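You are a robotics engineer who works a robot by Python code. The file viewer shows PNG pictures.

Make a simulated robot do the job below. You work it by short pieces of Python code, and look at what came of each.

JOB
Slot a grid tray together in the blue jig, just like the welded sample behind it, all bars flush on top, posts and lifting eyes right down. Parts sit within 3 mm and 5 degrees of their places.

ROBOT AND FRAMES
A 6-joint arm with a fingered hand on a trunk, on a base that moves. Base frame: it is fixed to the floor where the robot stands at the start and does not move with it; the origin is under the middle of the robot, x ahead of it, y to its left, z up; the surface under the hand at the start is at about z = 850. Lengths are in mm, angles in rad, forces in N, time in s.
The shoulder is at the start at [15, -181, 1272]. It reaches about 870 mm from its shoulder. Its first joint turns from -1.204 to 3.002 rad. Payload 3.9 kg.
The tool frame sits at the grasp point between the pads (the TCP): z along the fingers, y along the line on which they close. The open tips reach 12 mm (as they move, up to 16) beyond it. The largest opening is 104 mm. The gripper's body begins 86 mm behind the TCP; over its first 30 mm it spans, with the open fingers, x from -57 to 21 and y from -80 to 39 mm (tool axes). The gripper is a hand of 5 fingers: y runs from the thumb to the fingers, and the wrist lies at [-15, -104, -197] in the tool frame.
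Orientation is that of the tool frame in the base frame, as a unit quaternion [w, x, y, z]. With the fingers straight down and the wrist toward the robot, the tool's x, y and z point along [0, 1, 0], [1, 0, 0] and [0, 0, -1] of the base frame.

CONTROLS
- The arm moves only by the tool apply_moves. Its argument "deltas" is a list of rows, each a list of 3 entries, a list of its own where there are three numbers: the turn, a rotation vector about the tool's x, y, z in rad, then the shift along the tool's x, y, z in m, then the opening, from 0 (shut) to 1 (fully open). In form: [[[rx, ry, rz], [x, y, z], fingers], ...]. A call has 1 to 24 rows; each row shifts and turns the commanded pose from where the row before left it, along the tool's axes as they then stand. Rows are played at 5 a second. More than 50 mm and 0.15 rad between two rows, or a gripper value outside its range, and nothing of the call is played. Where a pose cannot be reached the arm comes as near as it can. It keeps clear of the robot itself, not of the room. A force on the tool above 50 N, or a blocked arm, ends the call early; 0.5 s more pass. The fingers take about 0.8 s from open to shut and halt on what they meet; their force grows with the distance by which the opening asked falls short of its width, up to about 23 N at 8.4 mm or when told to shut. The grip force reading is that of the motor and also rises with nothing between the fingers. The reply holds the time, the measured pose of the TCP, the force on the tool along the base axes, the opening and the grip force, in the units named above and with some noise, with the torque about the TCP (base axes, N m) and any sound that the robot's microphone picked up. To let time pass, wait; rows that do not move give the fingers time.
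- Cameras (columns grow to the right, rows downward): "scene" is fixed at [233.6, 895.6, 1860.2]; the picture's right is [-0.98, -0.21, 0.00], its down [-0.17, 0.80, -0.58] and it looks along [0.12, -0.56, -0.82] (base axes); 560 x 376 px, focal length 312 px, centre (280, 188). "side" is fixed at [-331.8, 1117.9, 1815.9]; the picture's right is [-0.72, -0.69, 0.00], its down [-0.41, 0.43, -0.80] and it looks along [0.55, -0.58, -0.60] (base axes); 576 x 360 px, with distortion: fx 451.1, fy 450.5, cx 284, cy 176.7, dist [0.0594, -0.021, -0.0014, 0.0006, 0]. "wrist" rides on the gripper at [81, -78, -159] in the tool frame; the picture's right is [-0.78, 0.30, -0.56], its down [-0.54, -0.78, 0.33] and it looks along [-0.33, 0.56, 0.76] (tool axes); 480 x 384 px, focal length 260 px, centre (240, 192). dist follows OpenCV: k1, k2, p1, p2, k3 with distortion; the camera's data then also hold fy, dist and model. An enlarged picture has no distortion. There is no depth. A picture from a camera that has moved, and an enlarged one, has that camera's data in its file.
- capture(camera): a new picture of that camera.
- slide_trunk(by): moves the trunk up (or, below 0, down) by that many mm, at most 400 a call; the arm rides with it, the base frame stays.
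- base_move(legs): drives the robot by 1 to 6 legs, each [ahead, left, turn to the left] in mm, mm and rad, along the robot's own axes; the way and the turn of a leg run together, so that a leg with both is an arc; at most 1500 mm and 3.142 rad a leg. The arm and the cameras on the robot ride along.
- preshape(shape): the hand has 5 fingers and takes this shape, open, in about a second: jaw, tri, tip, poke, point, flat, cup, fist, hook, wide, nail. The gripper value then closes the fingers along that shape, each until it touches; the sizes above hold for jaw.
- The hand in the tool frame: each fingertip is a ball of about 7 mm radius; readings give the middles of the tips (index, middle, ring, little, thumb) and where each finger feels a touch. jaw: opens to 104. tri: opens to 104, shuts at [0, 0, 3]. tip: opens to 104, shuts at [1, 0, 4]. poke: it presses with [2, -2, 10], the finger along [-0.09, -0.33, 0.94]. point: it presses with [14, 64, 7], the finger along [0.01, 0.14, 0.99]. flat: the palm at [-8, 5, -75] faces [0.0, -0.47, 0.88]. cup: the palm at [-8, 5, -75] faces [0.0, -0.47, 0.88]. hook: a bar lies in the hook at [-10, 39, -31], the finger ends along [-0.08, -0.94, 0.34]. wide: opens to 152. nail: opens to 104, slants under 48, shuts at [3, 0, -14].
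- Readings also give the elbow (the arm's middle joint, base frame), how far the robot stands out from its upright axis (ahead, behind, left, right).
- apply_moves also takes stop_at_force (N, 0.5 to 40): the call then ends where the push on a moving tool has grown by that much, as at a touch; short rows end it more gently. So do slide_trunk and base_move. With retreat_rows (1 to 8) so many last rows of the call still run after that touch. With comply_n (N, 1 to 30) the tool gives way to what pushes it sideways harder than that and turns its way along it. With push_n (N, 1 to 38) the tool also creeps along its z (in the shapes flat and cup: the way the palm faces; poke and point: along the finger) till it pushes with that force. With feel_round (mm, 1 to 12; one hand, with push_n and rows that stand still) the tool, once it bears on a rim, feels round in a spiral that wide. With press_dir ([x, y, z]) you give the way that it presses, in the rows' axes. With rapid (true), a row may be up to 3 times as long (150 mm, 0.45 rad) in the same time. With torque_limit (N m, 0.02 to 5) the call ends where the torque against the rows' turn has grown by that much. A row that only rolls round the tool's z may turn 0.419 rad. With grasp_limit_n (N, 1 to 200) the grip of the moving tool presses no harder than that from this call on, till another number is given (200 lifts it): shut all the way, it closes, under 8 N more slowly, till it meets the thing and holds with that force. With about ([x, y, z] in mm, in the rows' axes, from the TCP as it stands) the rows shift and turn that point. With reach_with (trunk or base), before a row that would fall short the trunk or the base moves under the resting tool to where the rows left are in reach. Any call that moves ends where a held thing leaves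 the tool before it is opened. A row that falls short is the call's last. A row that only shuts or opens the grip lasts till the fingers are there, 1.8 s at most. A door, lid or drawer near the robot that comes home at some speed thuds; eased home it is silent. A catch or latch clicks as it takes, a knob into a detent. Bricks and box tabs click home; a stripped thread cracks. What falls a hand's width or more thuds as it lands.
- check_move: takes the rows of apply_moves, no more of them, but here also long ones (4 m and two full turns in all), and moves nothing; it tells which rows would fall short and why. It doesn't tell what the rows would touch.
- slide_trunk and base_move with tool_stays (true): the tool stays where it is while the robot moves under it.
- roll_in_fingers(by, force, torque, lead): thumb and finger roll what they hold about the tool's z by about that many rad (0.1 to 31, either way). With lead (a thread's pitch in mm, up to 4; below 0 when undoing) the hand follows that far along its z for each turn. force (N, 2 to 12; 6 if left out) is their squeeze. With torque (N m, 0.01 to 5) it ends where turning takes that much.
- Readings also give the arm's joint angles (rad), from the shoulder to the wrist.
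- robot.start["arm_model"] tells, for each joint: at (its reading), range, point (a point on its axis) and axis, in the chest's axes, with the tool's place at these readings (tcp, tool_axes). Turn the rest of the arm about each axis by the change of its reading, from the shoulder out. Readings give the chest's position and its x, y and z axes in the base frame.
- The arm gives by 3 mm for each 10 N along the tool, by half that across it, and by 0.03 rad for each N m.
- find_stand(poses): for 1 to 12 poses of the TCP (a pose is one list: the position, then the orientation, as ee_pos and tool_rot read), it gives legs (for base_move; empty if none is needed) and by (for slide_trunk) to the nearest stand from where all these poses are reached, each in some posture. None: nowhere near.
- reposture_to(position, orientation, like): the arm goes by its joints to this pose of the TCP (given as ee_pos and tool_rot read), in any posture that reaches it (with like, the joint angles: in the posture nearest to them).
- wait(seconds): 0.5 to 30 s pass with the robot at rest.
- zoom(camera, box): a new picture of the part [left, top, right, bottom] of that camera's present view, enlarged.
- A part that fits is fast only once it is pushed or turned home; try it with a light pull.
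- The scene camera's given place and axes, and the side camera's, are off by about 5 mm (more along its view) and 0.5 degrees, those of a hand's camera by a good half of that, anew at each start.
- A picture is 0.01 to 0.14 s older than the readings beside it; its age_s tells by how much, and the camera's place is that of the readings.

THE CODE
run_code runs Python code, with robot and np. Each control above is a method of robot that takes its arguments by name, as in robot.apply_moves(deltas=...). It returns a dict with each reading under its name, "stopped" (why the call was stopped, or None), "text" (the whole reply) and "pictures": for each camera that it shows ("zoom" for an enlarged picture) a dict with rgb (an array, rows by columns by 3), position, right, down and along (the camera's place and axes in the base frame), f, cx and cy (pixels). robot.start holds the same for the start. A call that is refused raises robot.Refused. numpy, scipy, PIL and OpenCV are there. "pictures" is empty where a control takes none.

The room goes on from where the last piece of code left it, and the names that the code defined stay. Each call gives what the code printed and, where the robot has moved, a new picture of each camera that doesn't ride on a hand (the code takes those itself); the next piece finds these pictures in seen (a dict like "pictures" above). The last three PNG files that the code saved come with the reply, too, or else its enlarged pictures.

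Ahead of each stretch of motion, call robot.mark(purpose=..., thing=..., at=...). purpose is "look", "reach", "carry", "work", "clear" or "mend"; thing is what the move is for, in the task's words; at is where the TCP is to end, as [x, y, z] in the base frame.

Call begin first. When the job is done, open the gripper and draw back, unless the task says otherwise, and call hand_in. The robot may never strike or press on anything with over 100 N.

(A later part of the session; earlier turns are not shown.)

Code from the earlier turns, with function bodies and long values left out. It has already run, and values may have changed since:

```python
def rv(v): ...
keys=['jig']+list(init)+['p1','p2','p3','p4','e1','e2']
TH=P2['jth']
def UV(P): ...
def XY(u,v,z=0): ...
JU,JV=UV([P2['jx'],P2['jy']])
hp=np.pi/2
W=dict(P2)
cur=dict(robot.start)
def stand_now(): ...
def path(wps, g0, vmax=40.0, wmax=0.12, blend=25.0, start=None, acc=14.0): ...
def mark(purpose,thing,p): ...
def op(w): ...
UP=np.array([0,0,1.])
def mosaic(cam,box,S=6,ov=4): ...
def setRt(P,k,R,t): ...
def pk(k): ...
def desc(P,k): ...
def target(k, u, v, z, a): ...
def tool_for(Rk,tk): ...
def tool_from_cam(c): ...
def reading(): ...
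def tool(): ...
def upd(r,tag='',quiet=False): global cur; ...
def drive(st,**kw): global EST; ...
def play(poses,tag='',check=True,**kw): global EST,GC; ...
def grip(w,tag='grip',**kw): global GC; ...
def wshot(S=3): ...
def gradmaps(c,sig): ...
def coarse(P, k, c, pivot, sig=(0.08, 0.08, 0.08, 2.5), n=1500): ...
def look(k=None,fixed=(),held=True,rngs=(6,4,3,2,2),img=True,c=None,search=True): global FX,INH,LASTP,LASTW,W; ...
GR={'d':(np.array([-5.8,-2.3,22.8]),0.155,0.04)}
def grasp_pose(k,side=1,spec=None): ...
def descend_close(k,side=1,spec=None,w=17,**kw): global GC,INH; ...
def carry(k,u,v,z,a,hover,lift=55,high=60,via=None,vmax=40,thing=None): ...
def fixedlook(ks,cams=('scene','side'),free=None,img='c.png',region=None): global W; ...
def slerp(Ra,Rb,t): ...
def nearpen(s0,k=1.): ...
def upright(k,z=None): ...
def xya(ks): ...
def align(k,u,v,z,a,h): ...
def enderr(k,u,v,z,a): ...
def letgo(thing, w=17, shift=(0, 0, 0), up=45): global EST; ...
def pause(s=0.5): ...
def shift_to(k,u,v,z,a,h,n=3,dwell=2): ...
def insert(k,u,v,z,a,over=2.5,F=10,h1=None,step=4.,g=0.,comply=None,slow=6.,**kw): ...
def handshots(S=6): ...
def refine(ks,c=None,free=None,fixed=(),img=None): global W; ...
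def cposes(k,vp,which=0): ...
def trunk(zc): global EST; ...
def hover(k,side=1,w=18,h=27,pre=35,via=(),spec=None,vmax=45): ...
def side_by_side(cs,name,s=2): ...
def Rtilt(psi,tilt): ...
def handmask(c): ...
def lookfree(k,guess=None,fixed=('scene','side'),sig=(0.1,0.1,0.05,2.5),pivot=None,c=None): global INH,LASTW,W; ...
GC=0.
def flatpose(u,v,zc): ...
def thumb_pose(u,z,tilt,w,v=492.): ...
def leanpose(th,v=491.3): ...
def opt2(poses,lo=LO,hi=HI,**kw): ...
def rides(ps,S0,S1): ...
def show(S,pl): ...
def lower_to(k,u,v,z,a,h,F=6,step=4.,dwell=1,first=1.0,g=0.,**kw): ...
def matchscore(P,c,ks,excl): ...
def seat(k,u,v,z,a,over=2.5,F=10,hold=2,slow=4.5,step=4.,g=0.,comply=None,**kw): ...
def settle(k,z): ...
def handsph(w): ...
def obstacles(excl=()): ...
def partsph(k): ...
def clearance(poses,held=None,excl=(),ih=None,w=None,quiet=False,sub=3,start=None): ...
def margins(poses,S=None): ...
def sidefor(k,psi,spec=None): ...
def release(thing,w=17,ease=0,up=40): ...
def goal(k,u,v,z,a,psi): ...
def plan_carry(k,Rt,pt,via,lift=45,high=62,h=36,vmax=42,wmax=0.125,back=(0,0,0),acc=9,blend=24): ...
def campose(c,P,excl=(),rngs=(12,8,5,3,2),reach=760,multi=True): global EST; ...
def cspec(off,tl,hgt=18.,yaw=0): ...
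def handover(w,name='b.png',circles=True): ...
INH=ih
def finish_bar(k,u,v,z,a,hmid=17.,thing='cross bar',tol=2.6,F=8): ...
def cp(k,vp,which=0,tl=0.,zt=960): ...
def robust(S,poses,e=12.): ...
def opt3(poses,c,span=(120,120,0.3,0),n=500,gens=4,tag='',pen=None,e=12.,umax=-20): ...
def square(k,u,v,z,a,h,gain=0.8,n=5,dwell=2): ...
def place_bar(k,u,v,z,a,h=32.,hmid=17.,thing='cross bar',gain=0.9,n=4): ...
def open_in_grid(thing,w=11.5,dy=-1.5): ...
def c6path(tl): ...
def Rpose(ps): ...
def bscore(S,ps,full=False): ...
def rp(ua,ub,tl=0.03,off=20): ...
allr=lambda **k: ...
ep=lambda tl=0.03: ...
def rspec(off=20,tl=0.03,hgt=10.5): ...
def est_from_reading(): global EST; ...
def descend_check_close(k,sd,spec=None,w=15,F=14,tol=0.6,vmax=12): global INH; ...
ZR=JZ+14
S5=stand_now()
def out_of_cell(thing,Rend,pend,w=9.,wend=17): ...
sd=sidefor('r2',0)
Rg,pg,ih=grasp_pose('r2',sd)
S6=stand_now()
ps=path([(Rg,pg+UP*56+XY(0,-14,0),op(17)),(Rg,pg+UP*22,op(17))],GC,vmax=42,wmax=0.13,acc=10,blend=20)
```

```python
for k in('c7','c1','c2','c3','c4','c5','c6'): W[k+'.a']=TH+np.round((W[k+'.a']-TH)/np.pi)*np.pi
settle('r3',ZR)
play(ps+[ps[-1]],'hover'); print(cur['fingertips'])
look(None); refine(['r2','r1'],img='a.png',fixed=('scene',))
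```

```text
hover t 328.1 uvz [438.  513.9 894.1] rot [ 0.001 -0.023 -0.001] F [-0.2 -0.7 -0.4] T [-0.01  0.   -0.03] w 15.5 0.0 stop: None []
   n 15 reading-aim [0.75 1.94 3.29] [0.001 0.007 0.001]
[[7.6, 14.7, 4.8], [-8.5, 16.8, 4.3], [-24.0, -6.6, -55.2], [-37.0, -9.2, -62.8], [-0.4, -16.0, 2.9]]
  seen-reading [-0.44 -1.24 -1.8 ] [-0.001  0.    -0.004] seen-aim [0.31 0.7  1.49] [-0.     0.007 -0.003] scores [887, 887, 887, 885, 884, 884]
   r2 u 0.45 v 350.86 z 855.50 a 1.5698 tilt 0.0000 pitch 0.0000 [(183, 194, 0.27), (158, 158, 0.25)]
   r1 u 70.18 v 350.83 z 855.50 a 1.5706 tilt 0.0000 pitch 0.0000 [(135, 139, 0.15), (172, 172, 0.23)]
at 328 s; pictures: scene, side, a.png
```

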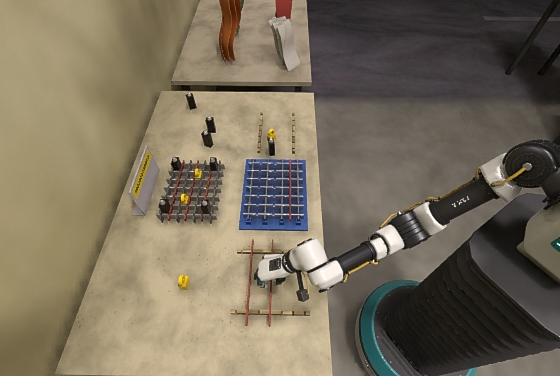

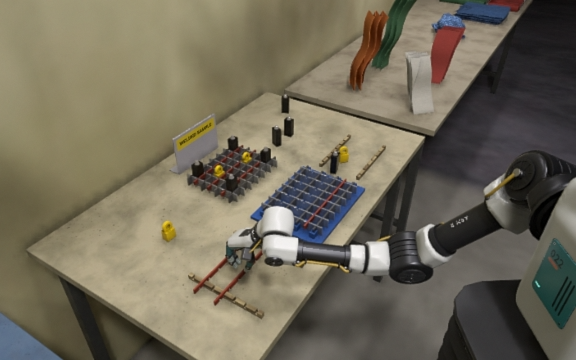

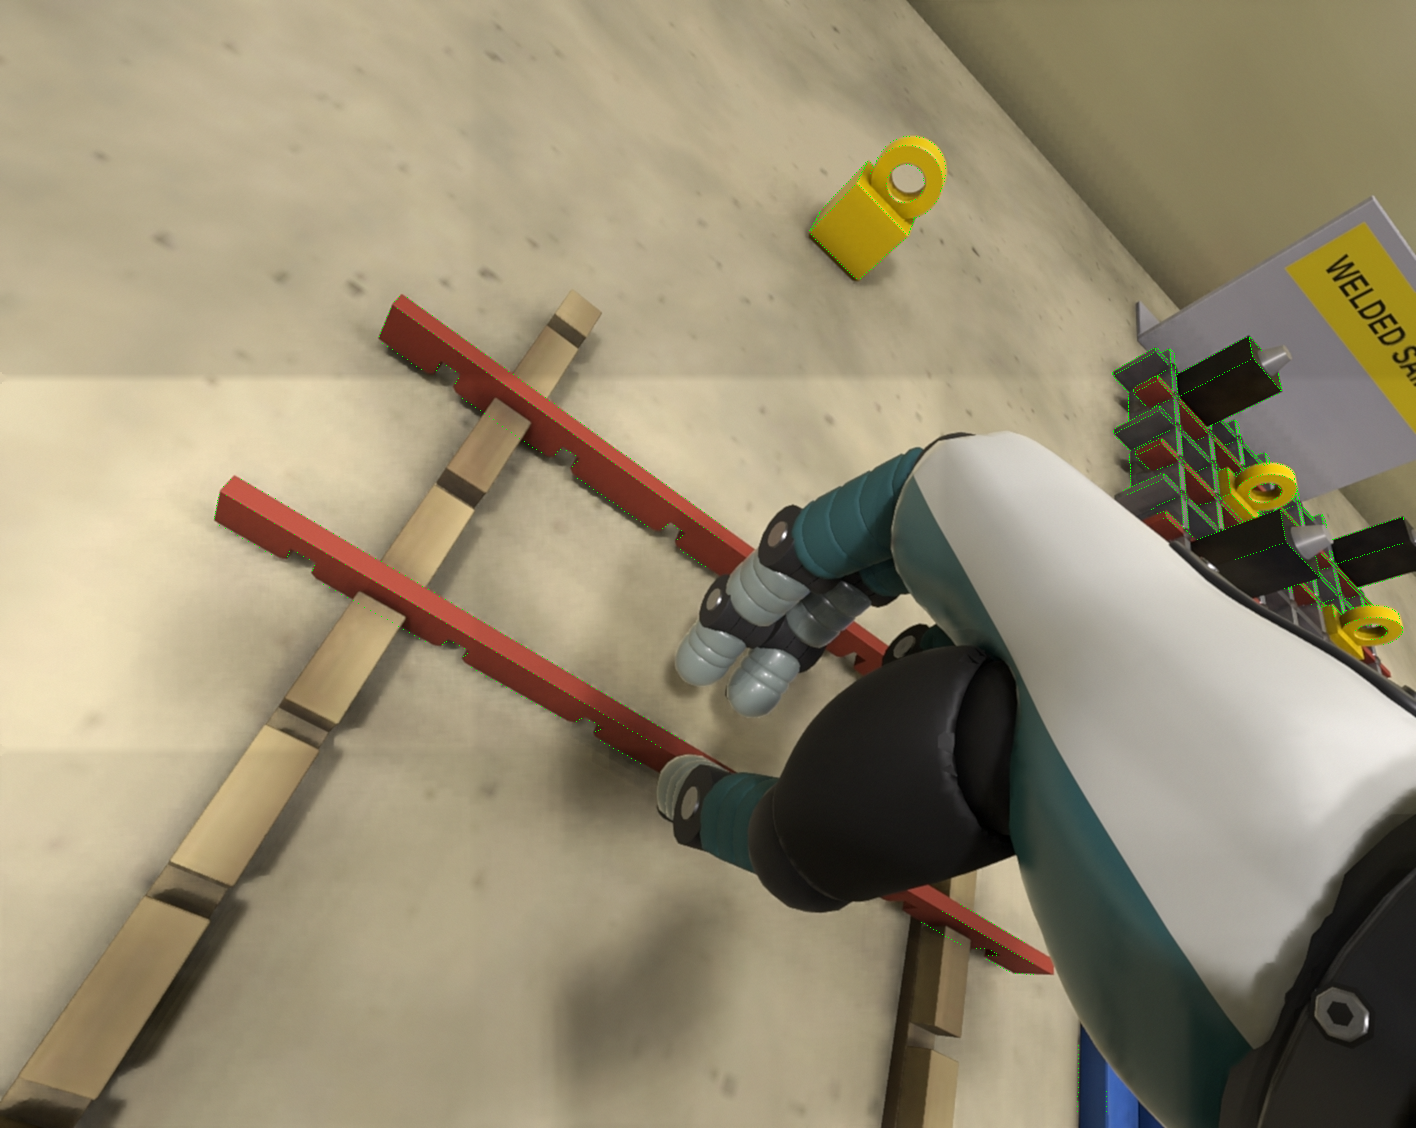

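```python
GR['r']=rspec(off=19.8,hgt=10.)
def red_carry(k,u):
    global INH
    sd=sidefor(k,0); descend_check_close(k,sd); look(k,img=False)
    assert abs(INH[1][0]+20)<1.5 and 12<INH[1][2]<15, INH[1]
    R,p=tool(); piv=np.array([0,-0.5,3.5]); Q=rv([0.035,0.125,-0.05]); INH=(Q@INH[0],Q@(INH[1]-piv)+piv+[0,0.3,-0.4])
    print('  expected in hand',INH[1].round(2),INH[0][:,2].round(3),INH[0][:,0].round(3))
    Rt,pt=goal(k,u,0.6,ZR,hp,0); R1=rv(XY(-0.115,0,0))@R
    ps=path([(slerp(R,R1,0.6),p+UP*14,0),(R1,p+XY(0,-2,44),0),(slerp(R1,Rt,0.3),p+XY(0,-45,64),0),(Rt,pt+UP*47+XY(0,16,0),0),(Rt,pt+UP*27,0)],0,vmax=32,wmax=0.1,acc=5,blend=12)
    print(len(ps),margins(ps)); cl=clearance(ps[3:],held=k,w=2,start=ps[2]); assert cl[0][1][0]>6
    mark('carry','red bar',pt)
    play(ps+[ps[-1]],'carry'); print(cur['fingertips'])
    look(k,fixed=('scene','side')); return enderr(k,u,0.6,ZR,hp)
red_carry('r2',0.);
```

```text
descend t 329.2 uvz [437.7 512.7 869.6] rot [-0.    -0.031  0.006] F [ 0.4  0.4 -0.1] T [-0.01  0.   -0.02] w 14.5 0.1 stop: None []
   n 5 reading-aim [0.39 0.81 0.79] [-0.    -0.001  0.007]
  seen-reading [-1.    0.14 -0.94] [ 0.001  0.001 -0.002] seen-aim [-0.62  0.95 -0.15] [0.    0.    0.005] scores [874, 872, 871, 871, 871, 870]
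   error [-0.62  0.95 -0.15]
close t 331.1 uvz [438.1 511.2 868.3] rot [-0.    -0.031  0.006] F [ 2.  -0.5  0.2] T [-0.01 -0.01  0.04] w 4.2 13.9 stop: None []
   n 3 reading-aim [ 0.83 -0.6  -0.51] [-0.    -0.001  0.007]
   tips [[8.8, 5.2, 3.7], [-9.0, 6.0, 3.6], [-24.8, -6.3, -60.5], [-36.0, -8.7, -67.0], [0.1, -9.7, 1.4]] touch [[8.7, 0.9, 4.2], [-9.4, 0.7, 2.9], None, None, [0.3, -4.3, 2.7]]
  seen-reading [-0.68 -0.27 -0.76] [ 0.     0.002 -0.003] seen-aim [ 0.15 -0.87 -1.27] [-0.     0.001  0.005] scores [789, 789, 789, 789, 789, 787]
  wrist: r2 u -0.57 v 351.08 z 855.81 a 1.5679 tilt -0.0127 pitch 0.0053 [(163, 175, 0.15)]
  in hand [-18.7   -2.    11.68] up [ 0.005  0.017 -1.   ] along [1.    0.006 0.005]
Traceback (most recent call last):
  File "code147", line 14, in <module>
    red_carry('r2',0.);
    ~~~~~~~~~^^^^^^^^^
  File "code147", line 5, in red_carry
    assert abs(INH[1][0]+20)<1.5 and 12<INH[1][2]<15, INH[1]
           ^^^^^^^^^^^^^^^^^^^^^^^^^^^^^^^^^^^^^^^^^
AssertionError: [-18.7    -2.002  11.68 ]
at 331 s; pictures: scene, side, 1741_zoom.png, 1742_zoom.png, 1743_zoom.png
```

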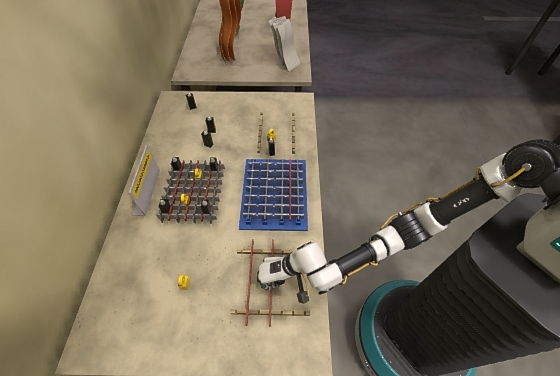

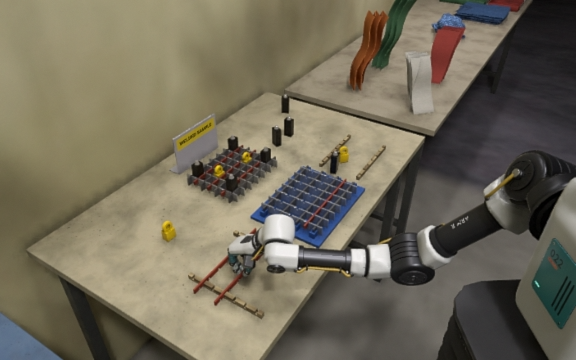

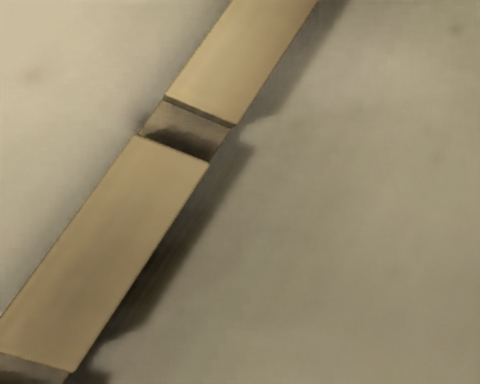

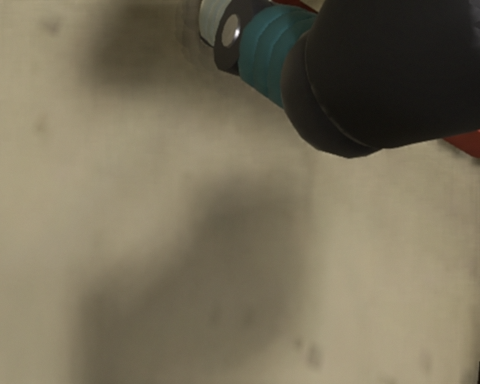

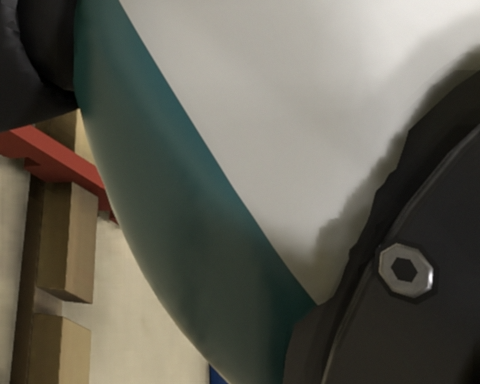

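```python
def red_go(k,u):
    global INH
    R,p=tool(); piv=np.array([0,-0.5,3.5]); Q=rv([0.035,0.12,-0.04]); INH=(Q@INH[0],Q@(INH[1]-piv)+piv+[0,0.3,-0.4])
    print('  expected in hand',INH[1].round(2),INH[0][:,2].round(3),INH[0][:,0].round(3))
    Rt,pt=goal(k,u,0.6,ZR,hp,0); R1=rv(XY(-0.11,0,0))@R
    ps=path([(slerp(R,R1,0.6),p+UP*14,0),(R1,p+XY(0,-2,44),0),(slerp(R1,Rt,0.3),p+XY(0,-45,64),0),(Rt,pt+UP*48+XY(0,16,0),0),(Rt,pt+UP*28,0)],0,vmax=32,wmax=0.1,acc=5,blend=12)
    print(len(ps),margins(ps)); cl=clearance(ps[3:],held=k,w=2,start=ps[2]); assert cl[0][1][0]>6
    mark('carry','red bar',pt)
    play(ps+[ps[-1]],'carry'); print(cur['fingertips'])
    look(k,fixed=('scene','side')); return enderr(k,u,0.6,ZR,hp)
red_go('r2',0.);
```

```text
expected in hand [-17.64  -1.3   13.42] [-0.113  0.054 -0.992] [ 0.993 -0.032 -0.115]
19 [0.28, 0.27, 0.27, 0.28, 0.31, 0.36, 0.42, 0.5, 0.56, 0.63, 0.7, 0.65, 0.56, 0.48, 0.41, 0.39, 0.4, 0.42, 0.42]
   clearance [('c7', (12.0, 15, 'part')), ('c1', (12.0, 15, 'part')), ('c2', (12.0, 15, 'part')), ('c3', (12.0, 15, 'part')), ('c4', (12.0, 15, 'part'))]
carry t 336.0 uvz [437.4 161.2 915.4] rot [-0.115 -0.056 -0.036] F [ 0.2  0.2 -3.2] T [-0.03 -0.04  0.  ] w 3.8 14.0 stop: None []
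   n 20 reading-aim [-0.32  0.44  0.91] [-0.001 -0.004 -0.001]
[[8.8, 5.2, 3.7], [-9.0, 6.0, 3.6], [-24.9, -4.6, -66.7], [-37.0, -5.4, -71.0], [0.0, -10.8, 2.7]]
  seen-reading [-0.2  -0.33 -1.32] [-0.002 -0.002 -0.002] seen-aim [-0.53  0.12 -0.41] [-0.002 -0.005 -0.003] scores [1781, 1781, 1779, 1779, 1752, 1716]
  wrist: r2 u -1.84 v 0.28 z 902.90 a 1.5505 tilt 0.0034 pitch 0.0231 [(185, 188, 0.13)]
  all:   r2 u -1.90 v 0.21 z 903.07 a 1.5520 tilt 0.0006 pitch 0.0204 [(185, 188, 0.13), (149, 149, 0.32), (143, 149, 0.1)]
  in hand [-18.22  -2.63  13.06] up [-0.095  0.059 -0.994] along [ 0.995 -0.017 -0.096]
   end errors [[-4.16, -0.34, 30.42], [0.36, -0.44, 25.53]]
at 336 s; pictures: scene, side, a.png, b.png
```

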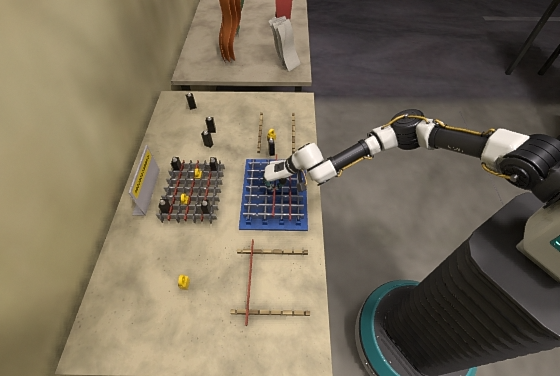

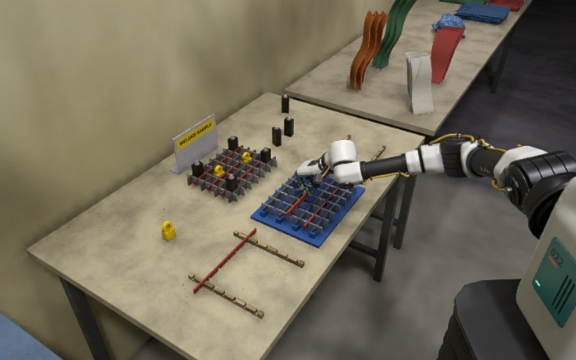

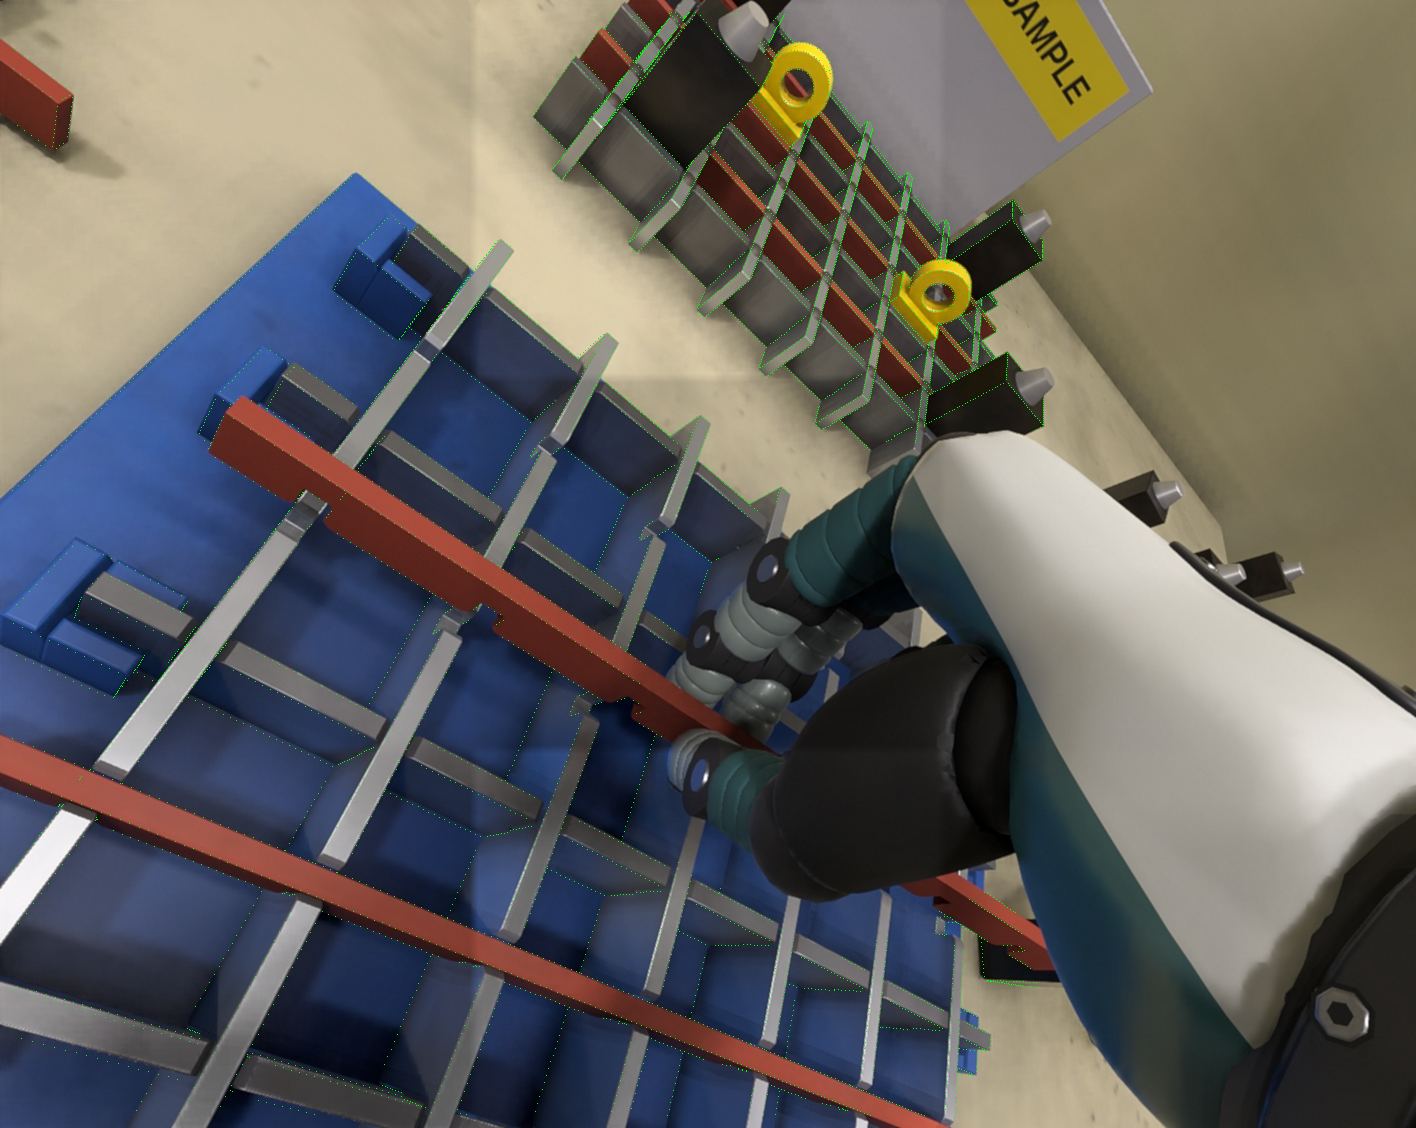

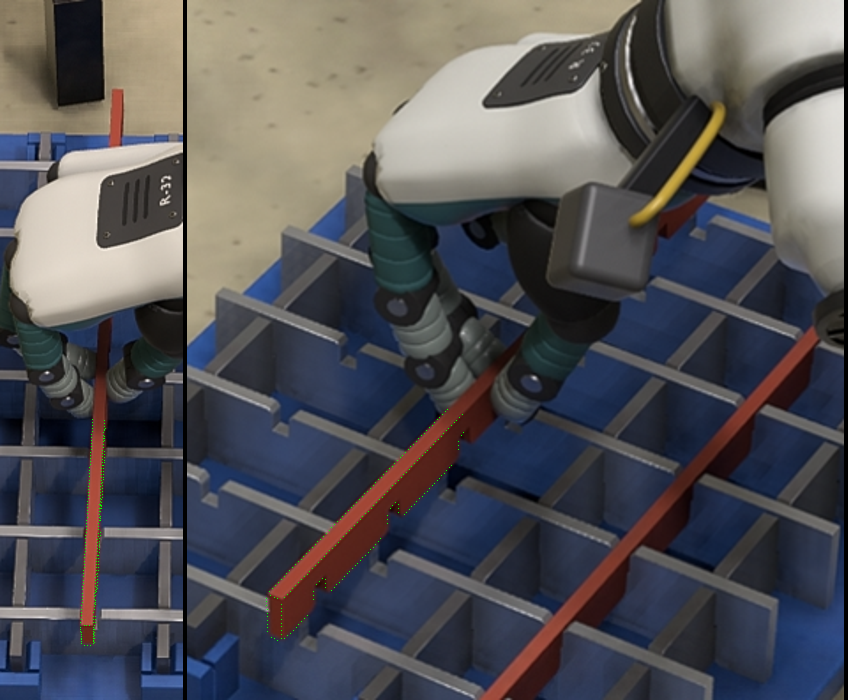

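```python
def red_place(k,u,v=0.7):
    Rt,pt=tool_for(*target(k,u,v,ZR,hp)); print(np.array([UV(Rt@np.array(t)+pt)-[JU,JV,0] for t in cur['fingertips']])[[0,1,4]].round(1).tolist())
    square(k,u,v,ZR,hp,19.,gain=0.9,n=4)
    look(k,fixed=('scene','side')); E=enderr(k,u,v,ZR,hp)
    if np.abs(E[:,0]).max()>2.5 or np.abs(E[:,1]).max()>1.5 or abs(E[0,2]-E[1,2])>2.5: print('not yet'); return
    red_finish(k,u,v)
def red_finish(k,u,v=0.7):
    mark('work','red bar',tool_for(*target(k,u,v,ZR,hp))[1])
    lower_to(k,u,v,ZR,hp,10.,first=0.5,step=3.,F=5)
    look(k,fixed=('scene','side')); E=enderr(k,u,v,ZR,hp); print(cur.get('touch'))
    if np.abs(E[:,:2]).max()>2.2 or abs(E[0,2]-E[1,2])>2.5 or cur['stopped']: print('not yet'); return
    seat(k,u,v,ZR,hp,over=2.,F=8,hold=2,slow=6.,step=2.5)
    look(k,fixed=('scene','side')); E=enderr(k,u,v,ZR,hp); print(cur.get('touch'))
red_place('r2',0.05)
```

```text
[[7.9, 28.4, 882.3], [8.3, 10.6, 884.1], [-8.3, 20.0, 883.2]]
align t 337.3 uvz [438.3 161.  905.9] rot [-0.095 -0.055 -0.025] F [ 0.4 -0.3 -1.5] T [ 0.02 -0.01 -0.01] w 3.8 14.0 stop: None []
   n 6 reading-aim [-0.44 -0.27  0.39] [ 0.001  0.004 -0.003]
   tips [[8.8, 5.2, 3.7], [-9.0, 6.0, 3.6], [-24.9, -4.6, -66.7], [-37.0, -5.4, -71.0], [0.0, -10.8, 2.7]]
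  seen-reading [ 0.28 -0.47 -1.26] [-0.002 -0.001 -0.004] seen-aim [-0.17 -0.74 -0.86] [-0.001  0.003 -0.007] scores [1644, 1641, 1639, 1633, 1596, 1550]
  wrist: r2 u -0.18 v 0.04 z 893.12 a 1.5605 tilt 0.0032 pitch 0.0054 [(184, 189, 0.15)]
  all:   r2 u -0.22 v -0.02 z 893.24 a 1.5622 tilt 0.0016 pitch 0.0023 [(182, 186, 0.16), (150, 150, 0.29), (148, 150, 0.14)]
  in hand [-18.2   -2.56  13.09] up [-0.094  0.058 -0.994] along [ 0.995 -0.018 -0.095]
   end errors [[-1.31, -0.72, 18.42], [0.76, -0.73, 17.86]]
lower t 338.7 uvz [439.3 160.9 899.1] rot [-0.091 -0.057 -0.012] F [-0.4  0.1 -1.1] T [ 0.03 -0.03  0.04] w 3.8 14.4 stop: None []
   n 6 reading-aim [ 0.64 -0.34  2.55] [0.004 0.001 0.009]
   tips [[8.8, 5.2, 3.7], [-9.0, 6.0, 3.6], [-24.9, -4.6, -66.7], [-37.0, -5.4, -71.0], [0.0, -10.8, 2.7]]
  seen-reading [-0.06  0.34 -2.16] [-0.002 -0.002 -0.006] seen-aim [0.57 0.   0.39] [ 0.002 -0.001  0.003] scores [1640, 1621, 1620, 1613, 1596, 1480]
  wrist: r2 u 0.84 v 0.86 z 885.09 a 1.5727 tilt -0.0009 pitch -0.0067 [(182, 187, 0.13)]
  all:   r2 u 0.98 v 0.71 z 884.91 a 1.5738 tilt -0.0027 pitch -0.0088 [(177, 181, 0.15), (149, 149, 0.26), (138, 144, 0.43)]
  in hand [-18.16  -2.3   13.64] up [-0.101  0.056 -0.993] along [ 0.995 -0.017 -0.102]
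   end errors [[1.29, 0.01, 8.76], [0.57, -0.0, 10.86]]
[[8.7, 0.1, 2.8], [-9.0, 0.4, 4.0], None, None, [0.5, -3.8, 2.1]]
seat t 340.7 uvz [438.2 161.8 888.3] rot [-0.097 -0.059 -0.015] F [ 2.1 -1.   0.5] T [ 0.   -0.03 -0.01] w 3.8 14.0 stop: None []
   n 9 reading-aim [-0.24  0.5   3.35] [ 0.005 -0.003  0.006]
   tips [[8.8, 5.2, 3.7], [-9.0, 6.0, 3.6], [-24.9, -4.6, -66.7], [-37.0, -5.4, -71.0], [0.0, -8.7, 2.0]]
  seen-reading [ 0.12 -0.32 -1.1 ] [-0.004 -0.    -0.003] seen-aim [-0.12  0.18  2.25] [ 0.    -0.004  0.003] scores [1471, 1467, 1463, 1454, 1443, 1421]
  wrist: r2 u -0.03 v 0.90 z 875.39 a 1.5699 tilt 0.0182 pitch -0.0003 [(157, 158, 0.15)]
  all:   r2 u -0.28 v 0.83 z 875.84 a 1.5732 tilt 0.0168 pitch -0.0059 [(154, 154, 0.11), (131, 131, 0.26), (124, 126, 0.14)]
  in hand [-18.26  -2.58  13.13] up [-0.106  0.077 -0.991] along [ 0.994 -0.016 -0.107]
   end errors [[-0.05, 0.13, 0.04], [-0.61, 0.13, 1.44]]
[[9.4, 0.5, 2.8], [-9.2, 0.8, 2.1], None, None, [-0.1, -3.9, 2.1]]
at 341 s; pictures: scene, side, a.png, b.png
```

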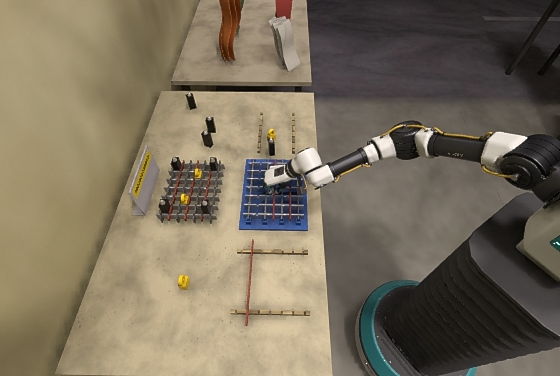

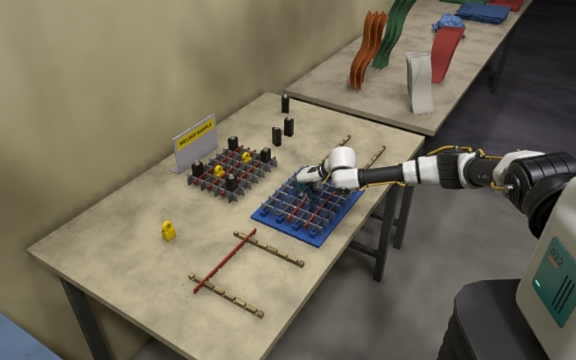

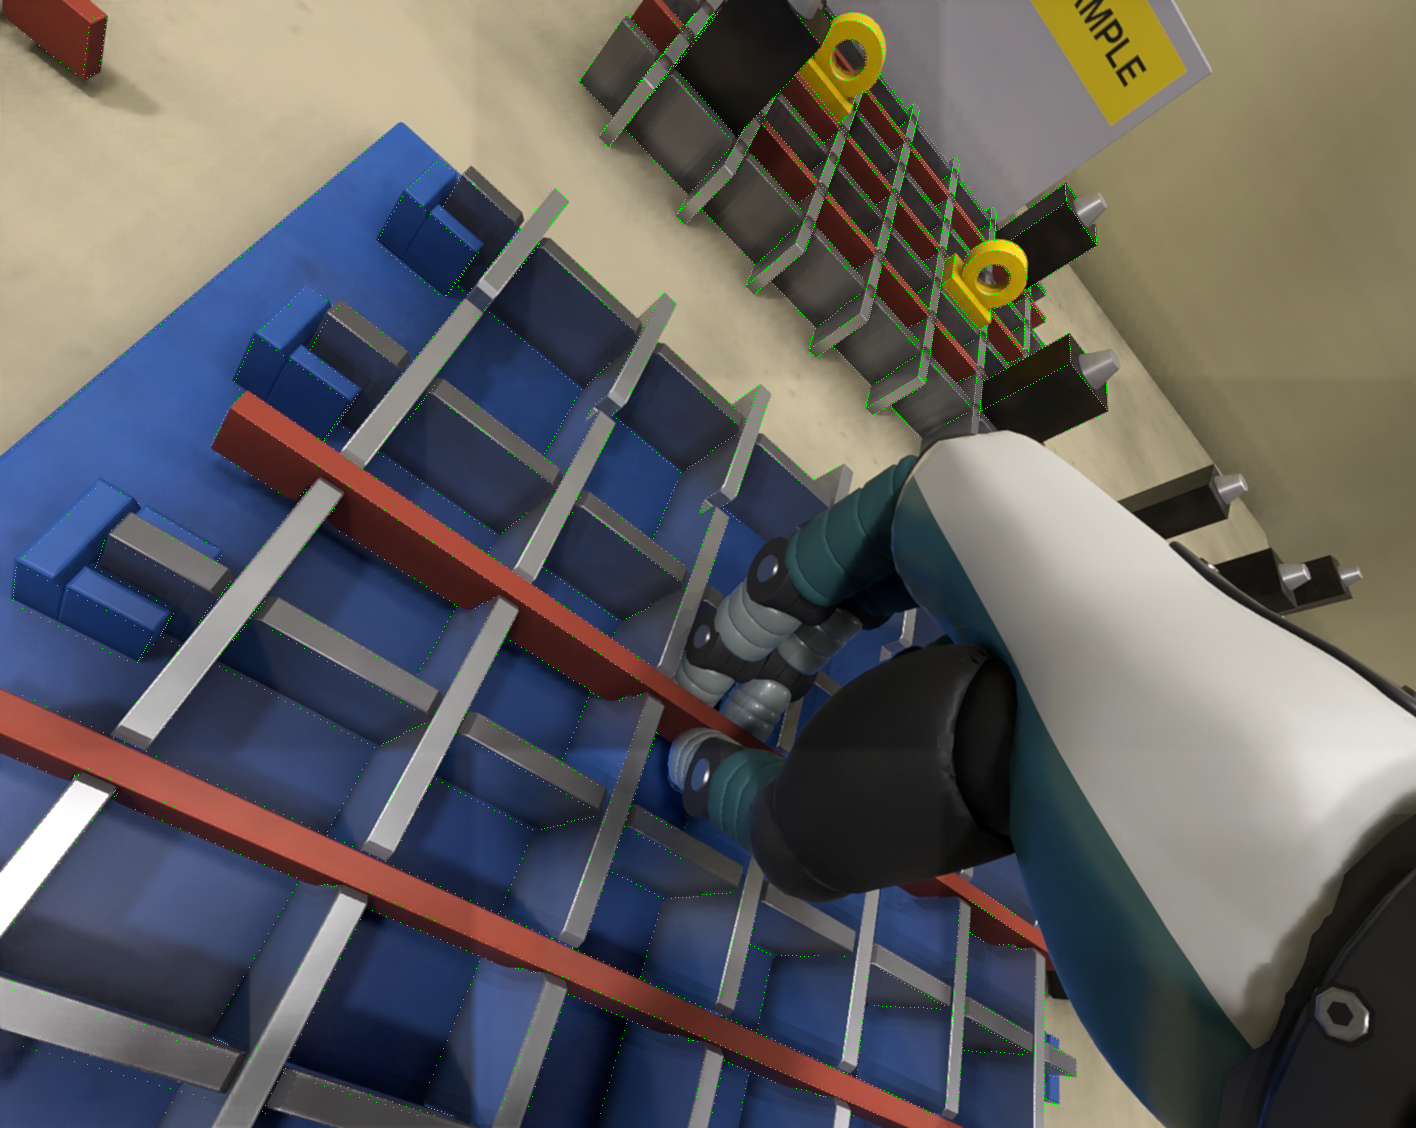

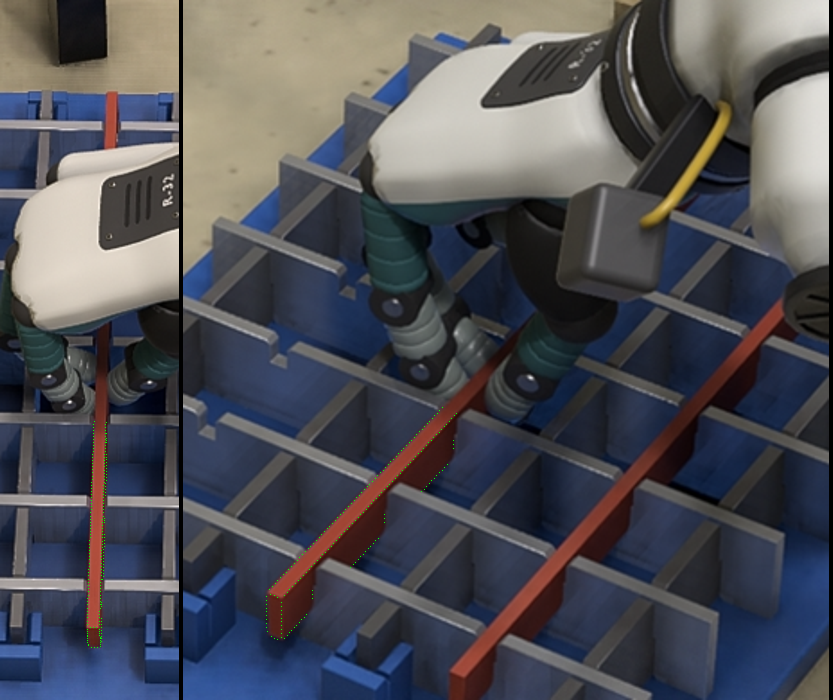

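```python
print({k:v for k,v in cur.items() if k not in('pictures',)})
for k in keys: print(desc(W,k))
print(INH, GC, stand_now())
```

```text
{'stopped': None, 'text': "t: 340.7\nee_pos: [399.6, 241.9, 888.3]\ntool_rot: [0.056, 0.641, 0.765, -0.008]\nforce: [2.3, -0.6, 0.5]\nft_torque: [0.01, -0.03, -0.01]\ngripper_width: 3.8\ngrasp_force: 14.0\nshape: tri\nfingertips: [[8.8, 5.2, 3.7], [-9.0, 6.0, 3.6], [-24.9, -4.6, -66.7], [-37.0, -5.4, -71.0], [0.0, -8.7, 2.0]]\ntouch: [[9.4, 0.5, 2.8], [-9.2, 0.8, 2.1], -, -, [-0.1, -3.9, 2.1]]\njoint angles: [-0.157, 1.045, 0.0, 1.251, 0.611, -0.665, 0.62]\nelbow: [-12.8, 149.8, 1159.1]\njoints allow a turn about the tool's z of: [1.571, -0.873]\ntrunk travel left (down, up): [-432.0, 25.0]\nrobot x, y, heading: [-363.5, 460.7, 0.815]\nstands out: [406.0, 310.0, 294.0, 760.0]\nchest position: [-378.6, 436.6, 1328.5]\nchest axes: [[0.6853, 0.7282, -0.0023], [-0.7282, 0.6853, 0.0047], [0.005, -0.0016, 1.0]]", 't': 340.7, 'ee_pos': [399.6, 241.9, 888.3], 'tool_rot': [0.056, 0.641, 0.765, -0.008], 'force': [2.3, -0.6, 0.5], 'ft_torque': [0.01, -0.03, -0.01], 'gripper_width': 3.8, 'grasp_force': 14.0, 'shape': 'tri', 'fingertips': [[8.8, 5.2, 3.7], [-9.0, 6.0, 3.6], [-24.9, -4.6, -66.7], [-37.0, -5.4, -71.0], [0.0, -8.7, 2.0]], 'touch': [[9.4, 0.5, 2.8], [-9.2, 0.8, 2.1], None, None, [-0.1, -3.9, 2.1]], 'joint angles': [-0.157, 1.045, 0.0, 1.251, 0.611, -0.665, 0.62], 'elbow': [-12.8, 149.8, 1159.1], "joints allow a turn about the tool's z of": [1.571, -0.873], 'trunk travel left (down, up)': [-432.0, 25.0], 'robot x, y, heading': [-363.5, 460.7, 0.815], 'stands out': [406.0, 310.0, 294.0, 760.0], 'chest position': [-378.6, 436.6, 1328.5], 'chest axes': [[0.6853, 0.7282, -0.0023], [-0.7282, 0.6853, 0.0047], [0.005, -0.0016, 1.0]]}
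Traceback (most recent call last):
  File "code152", line 2, in <module>
    for k in keys: print(desc(W,k))
                         ~~~~^^^^^
  File "code27", line 38, in desc
    R,t=poseof(P,k); a=(P[k+'.a']-TH+hp/2)%np.pi-hp/2
        ~~~~~~^^^^^
  File "code9", line 14, in poseof
    R=Rz(p[k+'.a'])@rv([p[k+'.rx'],p[k+'.ry'],0]); return R,np.array([p[k+'.x'],p[k+'.y'],p['zt']+p[k+'.z']])
         ~^^^^^^^^
KeyError: 'jig.a'
at 341 s; pictures: none, as the robot has not moved
```

```python
print(keys)
for k in keys:
    try: print(desc(W,k))
    except Exception as e: pass
print(INH, GC, stand_now())
mosaic('scene',[120,80,330,350],4)
```

```text
['jig', 'd1', 'd2', 'd3', 'd4', 'r1', 'r2', 'r3', 'c7', 'c1', 'c2', 'c3', 'c4', 'c5', 'c6', 'p1', 'p2', 'p3', 'p4', 'e1', 'e2']
d1 u 90.26 v 0.30 z 861.10 a 1.5708 tilt 0.0000 pitch 0.0000
d2 u 30.01 v -0.19 z 861.10 a 1.5677 tilt 0.0000 pitch 0.0000
d3 u -30.27 v 0.68 z 861.10 a 1.5690 tilt 0.0000 pitch 0.0000
d4 u -90.11 v -0.07 z 861.10 a 1.5711 tilt 0.0000 pitch 0.0000
r1 u 70.18 v 350.83 z 855.50 a 1.5706 tilt 0.0000 pitch 0.0000
r2 u -0.28 v 0.83 z 875.84 a 1.5732 tilt 0.0168 pitch -0.0059
r3 u -59.86 v 0.59 z 875.10 a 1.5685 tilt 0.0000 pitch 0.0000
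c7 u 0.38 v 120.63 z 861.10 a 0.0000 tilt 0.0000 pitch 0.0000
c1 u 0.33 v 81.00 z 861.10 a 0.0000 tilt 0.0000 pitch 0.0000
c2 u 0.28 v 40.53 z 861.10 a 0.0000 tilt 0.0000 pitch 0.0000
c3 u 0.14 v 0.55 z 861.10 a 0.0000 tilt 0.0000 pitch 0.0000
c4 u 0.13 v -39.31 z 861.10 a 0.0000 tilt 0.0000 pitch 0.0000
c5 u -0.05 v -79.18 z 861.10 a 0.0000 tilt 0.0000 pitch 0.0000
c6 u -0.50 v -119.19 z 861.10 a 0.0000 tilt 0.0000 pitch 0.0000
p1 u 18.89 v -208.41 z 850.00 a 1.7836 tilt 0.0000 pitch 0.0000
p2 u 296.51 v -249.07 z 850.00 a -0.4380 tilt 0.0000 pitch 0.0000
p3 u 294.63 v -336.60 z 850.00 a 0.0604 tilt 0.0000 pitch 0.0000
p4 u 411.81 v -496.11 z 850.00 a 0.4270 tilt 0.0000 pitch 0.0000
e1 u 279.71 v 368.05 z 850.00 a 1.5188 tilt 0.0000 pitch 0.0000
e2 u 21.79 v -285.89 z 850.00 a 0.8332 tilt 0.0000 pitch 0.0000
(array([[ 0.994, -0.024, -0.106],
       [-0.016, -0.997,  0.077],
       [-0.107, -0.075, -0.991]]), array([-18.263,  -2.584,  13.126])) 0.0 [-269.621  521.231    0.624 1328.5  ]
at 341 s; pictures: 1810_zoom.png, 1811_zoom.png, 1812_zoom.png
```

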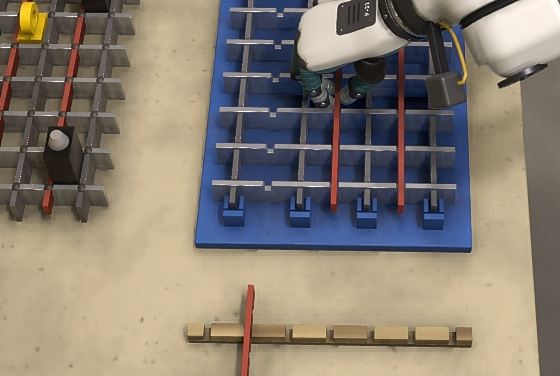

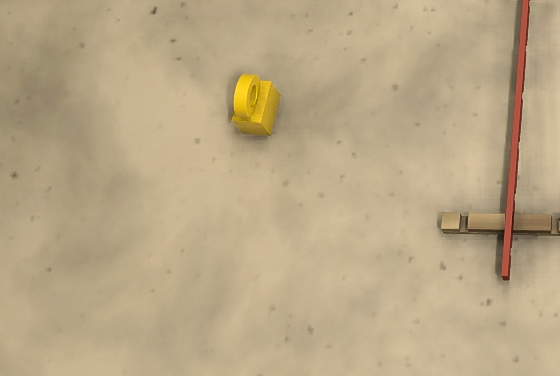

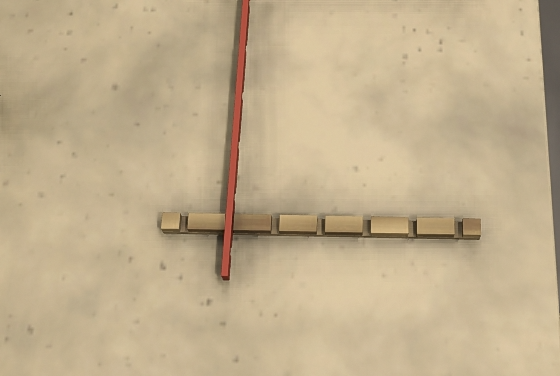

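```python
R,p=tool(); print(UV(p)-[JU,JV,0]); print(np.array([UV(R@np.array(t)+p)-[JU,JV,0] for t in cur['fingertips']])[[0,1,4]].round(1).tolist())
for y,z in((27,0.7),(29.7,0.7),(35,-8),(38.5,-8)): print((UV(R@[-9,y,z]+p)-[JU,JV,0]).round(1))
sd=sidefor('r1',0); Rg,pg,ih=grasp_pose('r1',sd); print(sd,UV(pg),UV(Rg[:,1]),UV(Rg[:,2]))
```

```text
[  1.9    20.294 887.198]
[[7.5, 28.6, 883.0], [7.9, 10.9, 884.9], [-6.7, 20.2, 884.7]]
[ 28.7  10.9 889. ]
[ 31.4  10.9 889.2]
[ 36.2  11.7 898.1]
[ 39.7  11.6 898.4]
1 [506.996 511.823 868.814] [ 1.   -0.    0.03] [ 0.03 -0.   -1.  ]
at 341 s; pictures: none, as the robot has not moved
```

```python
def out_of_cell(thing,Rend,pend,w=8.,wend=17,du=-0.7):
    R,p=tool(); mark('clear',thing,p+UP*25)
    play([(R,p+UP*1.0,0.),(R,p+UP*2.3+XY(du,-0.3,0),op(w))],'open',check=False); print('   tips',cur['fingertips'],cur.get('touch'))
out_of_cell('red bar',None,None)
```

```text
open t 341.6 uvz [436.9 161.4 889.1] rot [-0.099 -0.056 -0.015] F [-0.1  0.8  0.6] T [-0.03 -0.03 -0.02] w 7.4 0.1 stop: None []
   n 2 reading-aim [-0.71  0.26 -0.4 ] [0.002 0.003 0.002]
   tips [[8.7, 8.7, 4.7], [-9.2, 8.0, 3.7], [-24.9, -4.6, -66.7], [-37.0, -5.4, -71.0], [0.0, -10.6, 2.6]] [[9.1, 1.8, 4.3], [-8.5, 28.8, 0.0], None, None, None]
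at 342 s; pictures: scene, side
```

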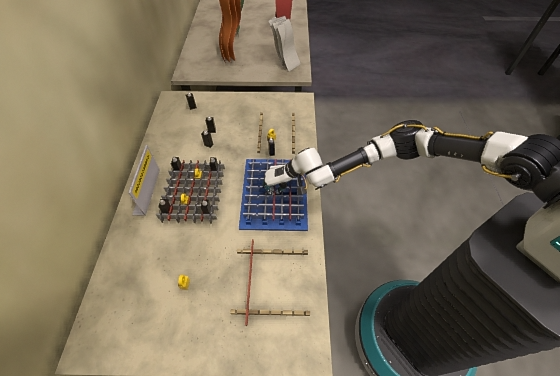

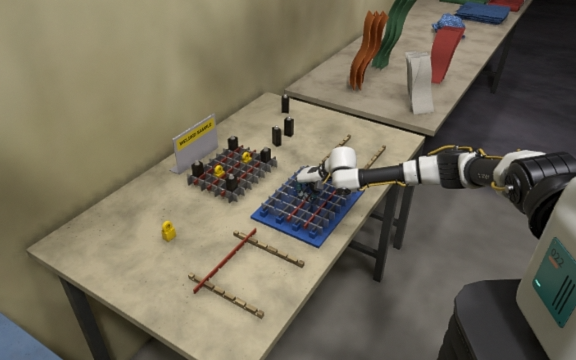

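```python
INH=None; settle('r2',ZR)
R,p=tool()
ps=path([(R,p+UP*4+XY(0.6,-0.2,0),op(8.5)),(R,p+UP*12+XY(0.8,-0.3,0),op(10)),(R,p+UP*26+XY(1,3,0),op(12)),(slerp(R,Rg,0.35),p+UP*42+XY(14,70,0),op(15)),(Rg,pg+UP*52+XY(-8,-50,0),op(16)),(Rg,pg+UP*22,op(16))],GC,vmax=40,acc=6,blend=9)
print(len(ps),margins(ps)); clearance(ps[4:],start=ps[3])
mark('reach','red bar',pg)
play(ps+[ps[-1]],'reach')
look(None); refine(['r1'],fixed=('scene',)); fixedlook(['r2'],free=pk('r2'))
```

```text
17 [0.46, 0.45, 0.42, 0.45, 0.5, 0.58, 0.67, 0.68, 0.62, 0.57, 0.53, 0.49, 0.48, 0.47, 0.47, 0.45, 0.43]
   clearance [('r1', (11.6, 12, (0, -16, 6))), ('r2', (18.3, 0, (0, -15, 6))), ('d2', (19.2, 0, (9, 15, 6))), ('c2', (20.2, 0, (0, -15, 6))), ('c1', (22.0, 0, (9, 15, 6)))]
reach t 346.1 uvz [507.7 511.8 891.1] rot [ 0.    -0.026  0.001] F [-0.1  0.4 -0.6] T [ 0.03 -0.05 -0.01] w 15.4 0.1 stop: None []
   n 18 reading-aim [ 0.67 -0.05  0.29] [0.    0.004 0.001]
  seen-reading [-1.24  0.12 -1.19] [ 0.001  0.    -0.002] seen-aim [-0.56  0.07 -0.9 ] [ 0.001  0.005 -0.001] scores [537, 537, 535, 527, 519, 514]
   r1 u 70.16 v 350.89 z 855.50 a 1.5703 tilt 0.0000 pitch 0.0000 [(180, 193, 0.26), (158, 160, 0.22)]
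   r2 u 0.12 v -0.13 z 875.44 a 1.5699 tilt -0.0315 pitch -0.0004 [(310, 310, 0.12), (200, 201, 0.07)]
at 346 s; pictures: scene, side, a.png, c.png
```

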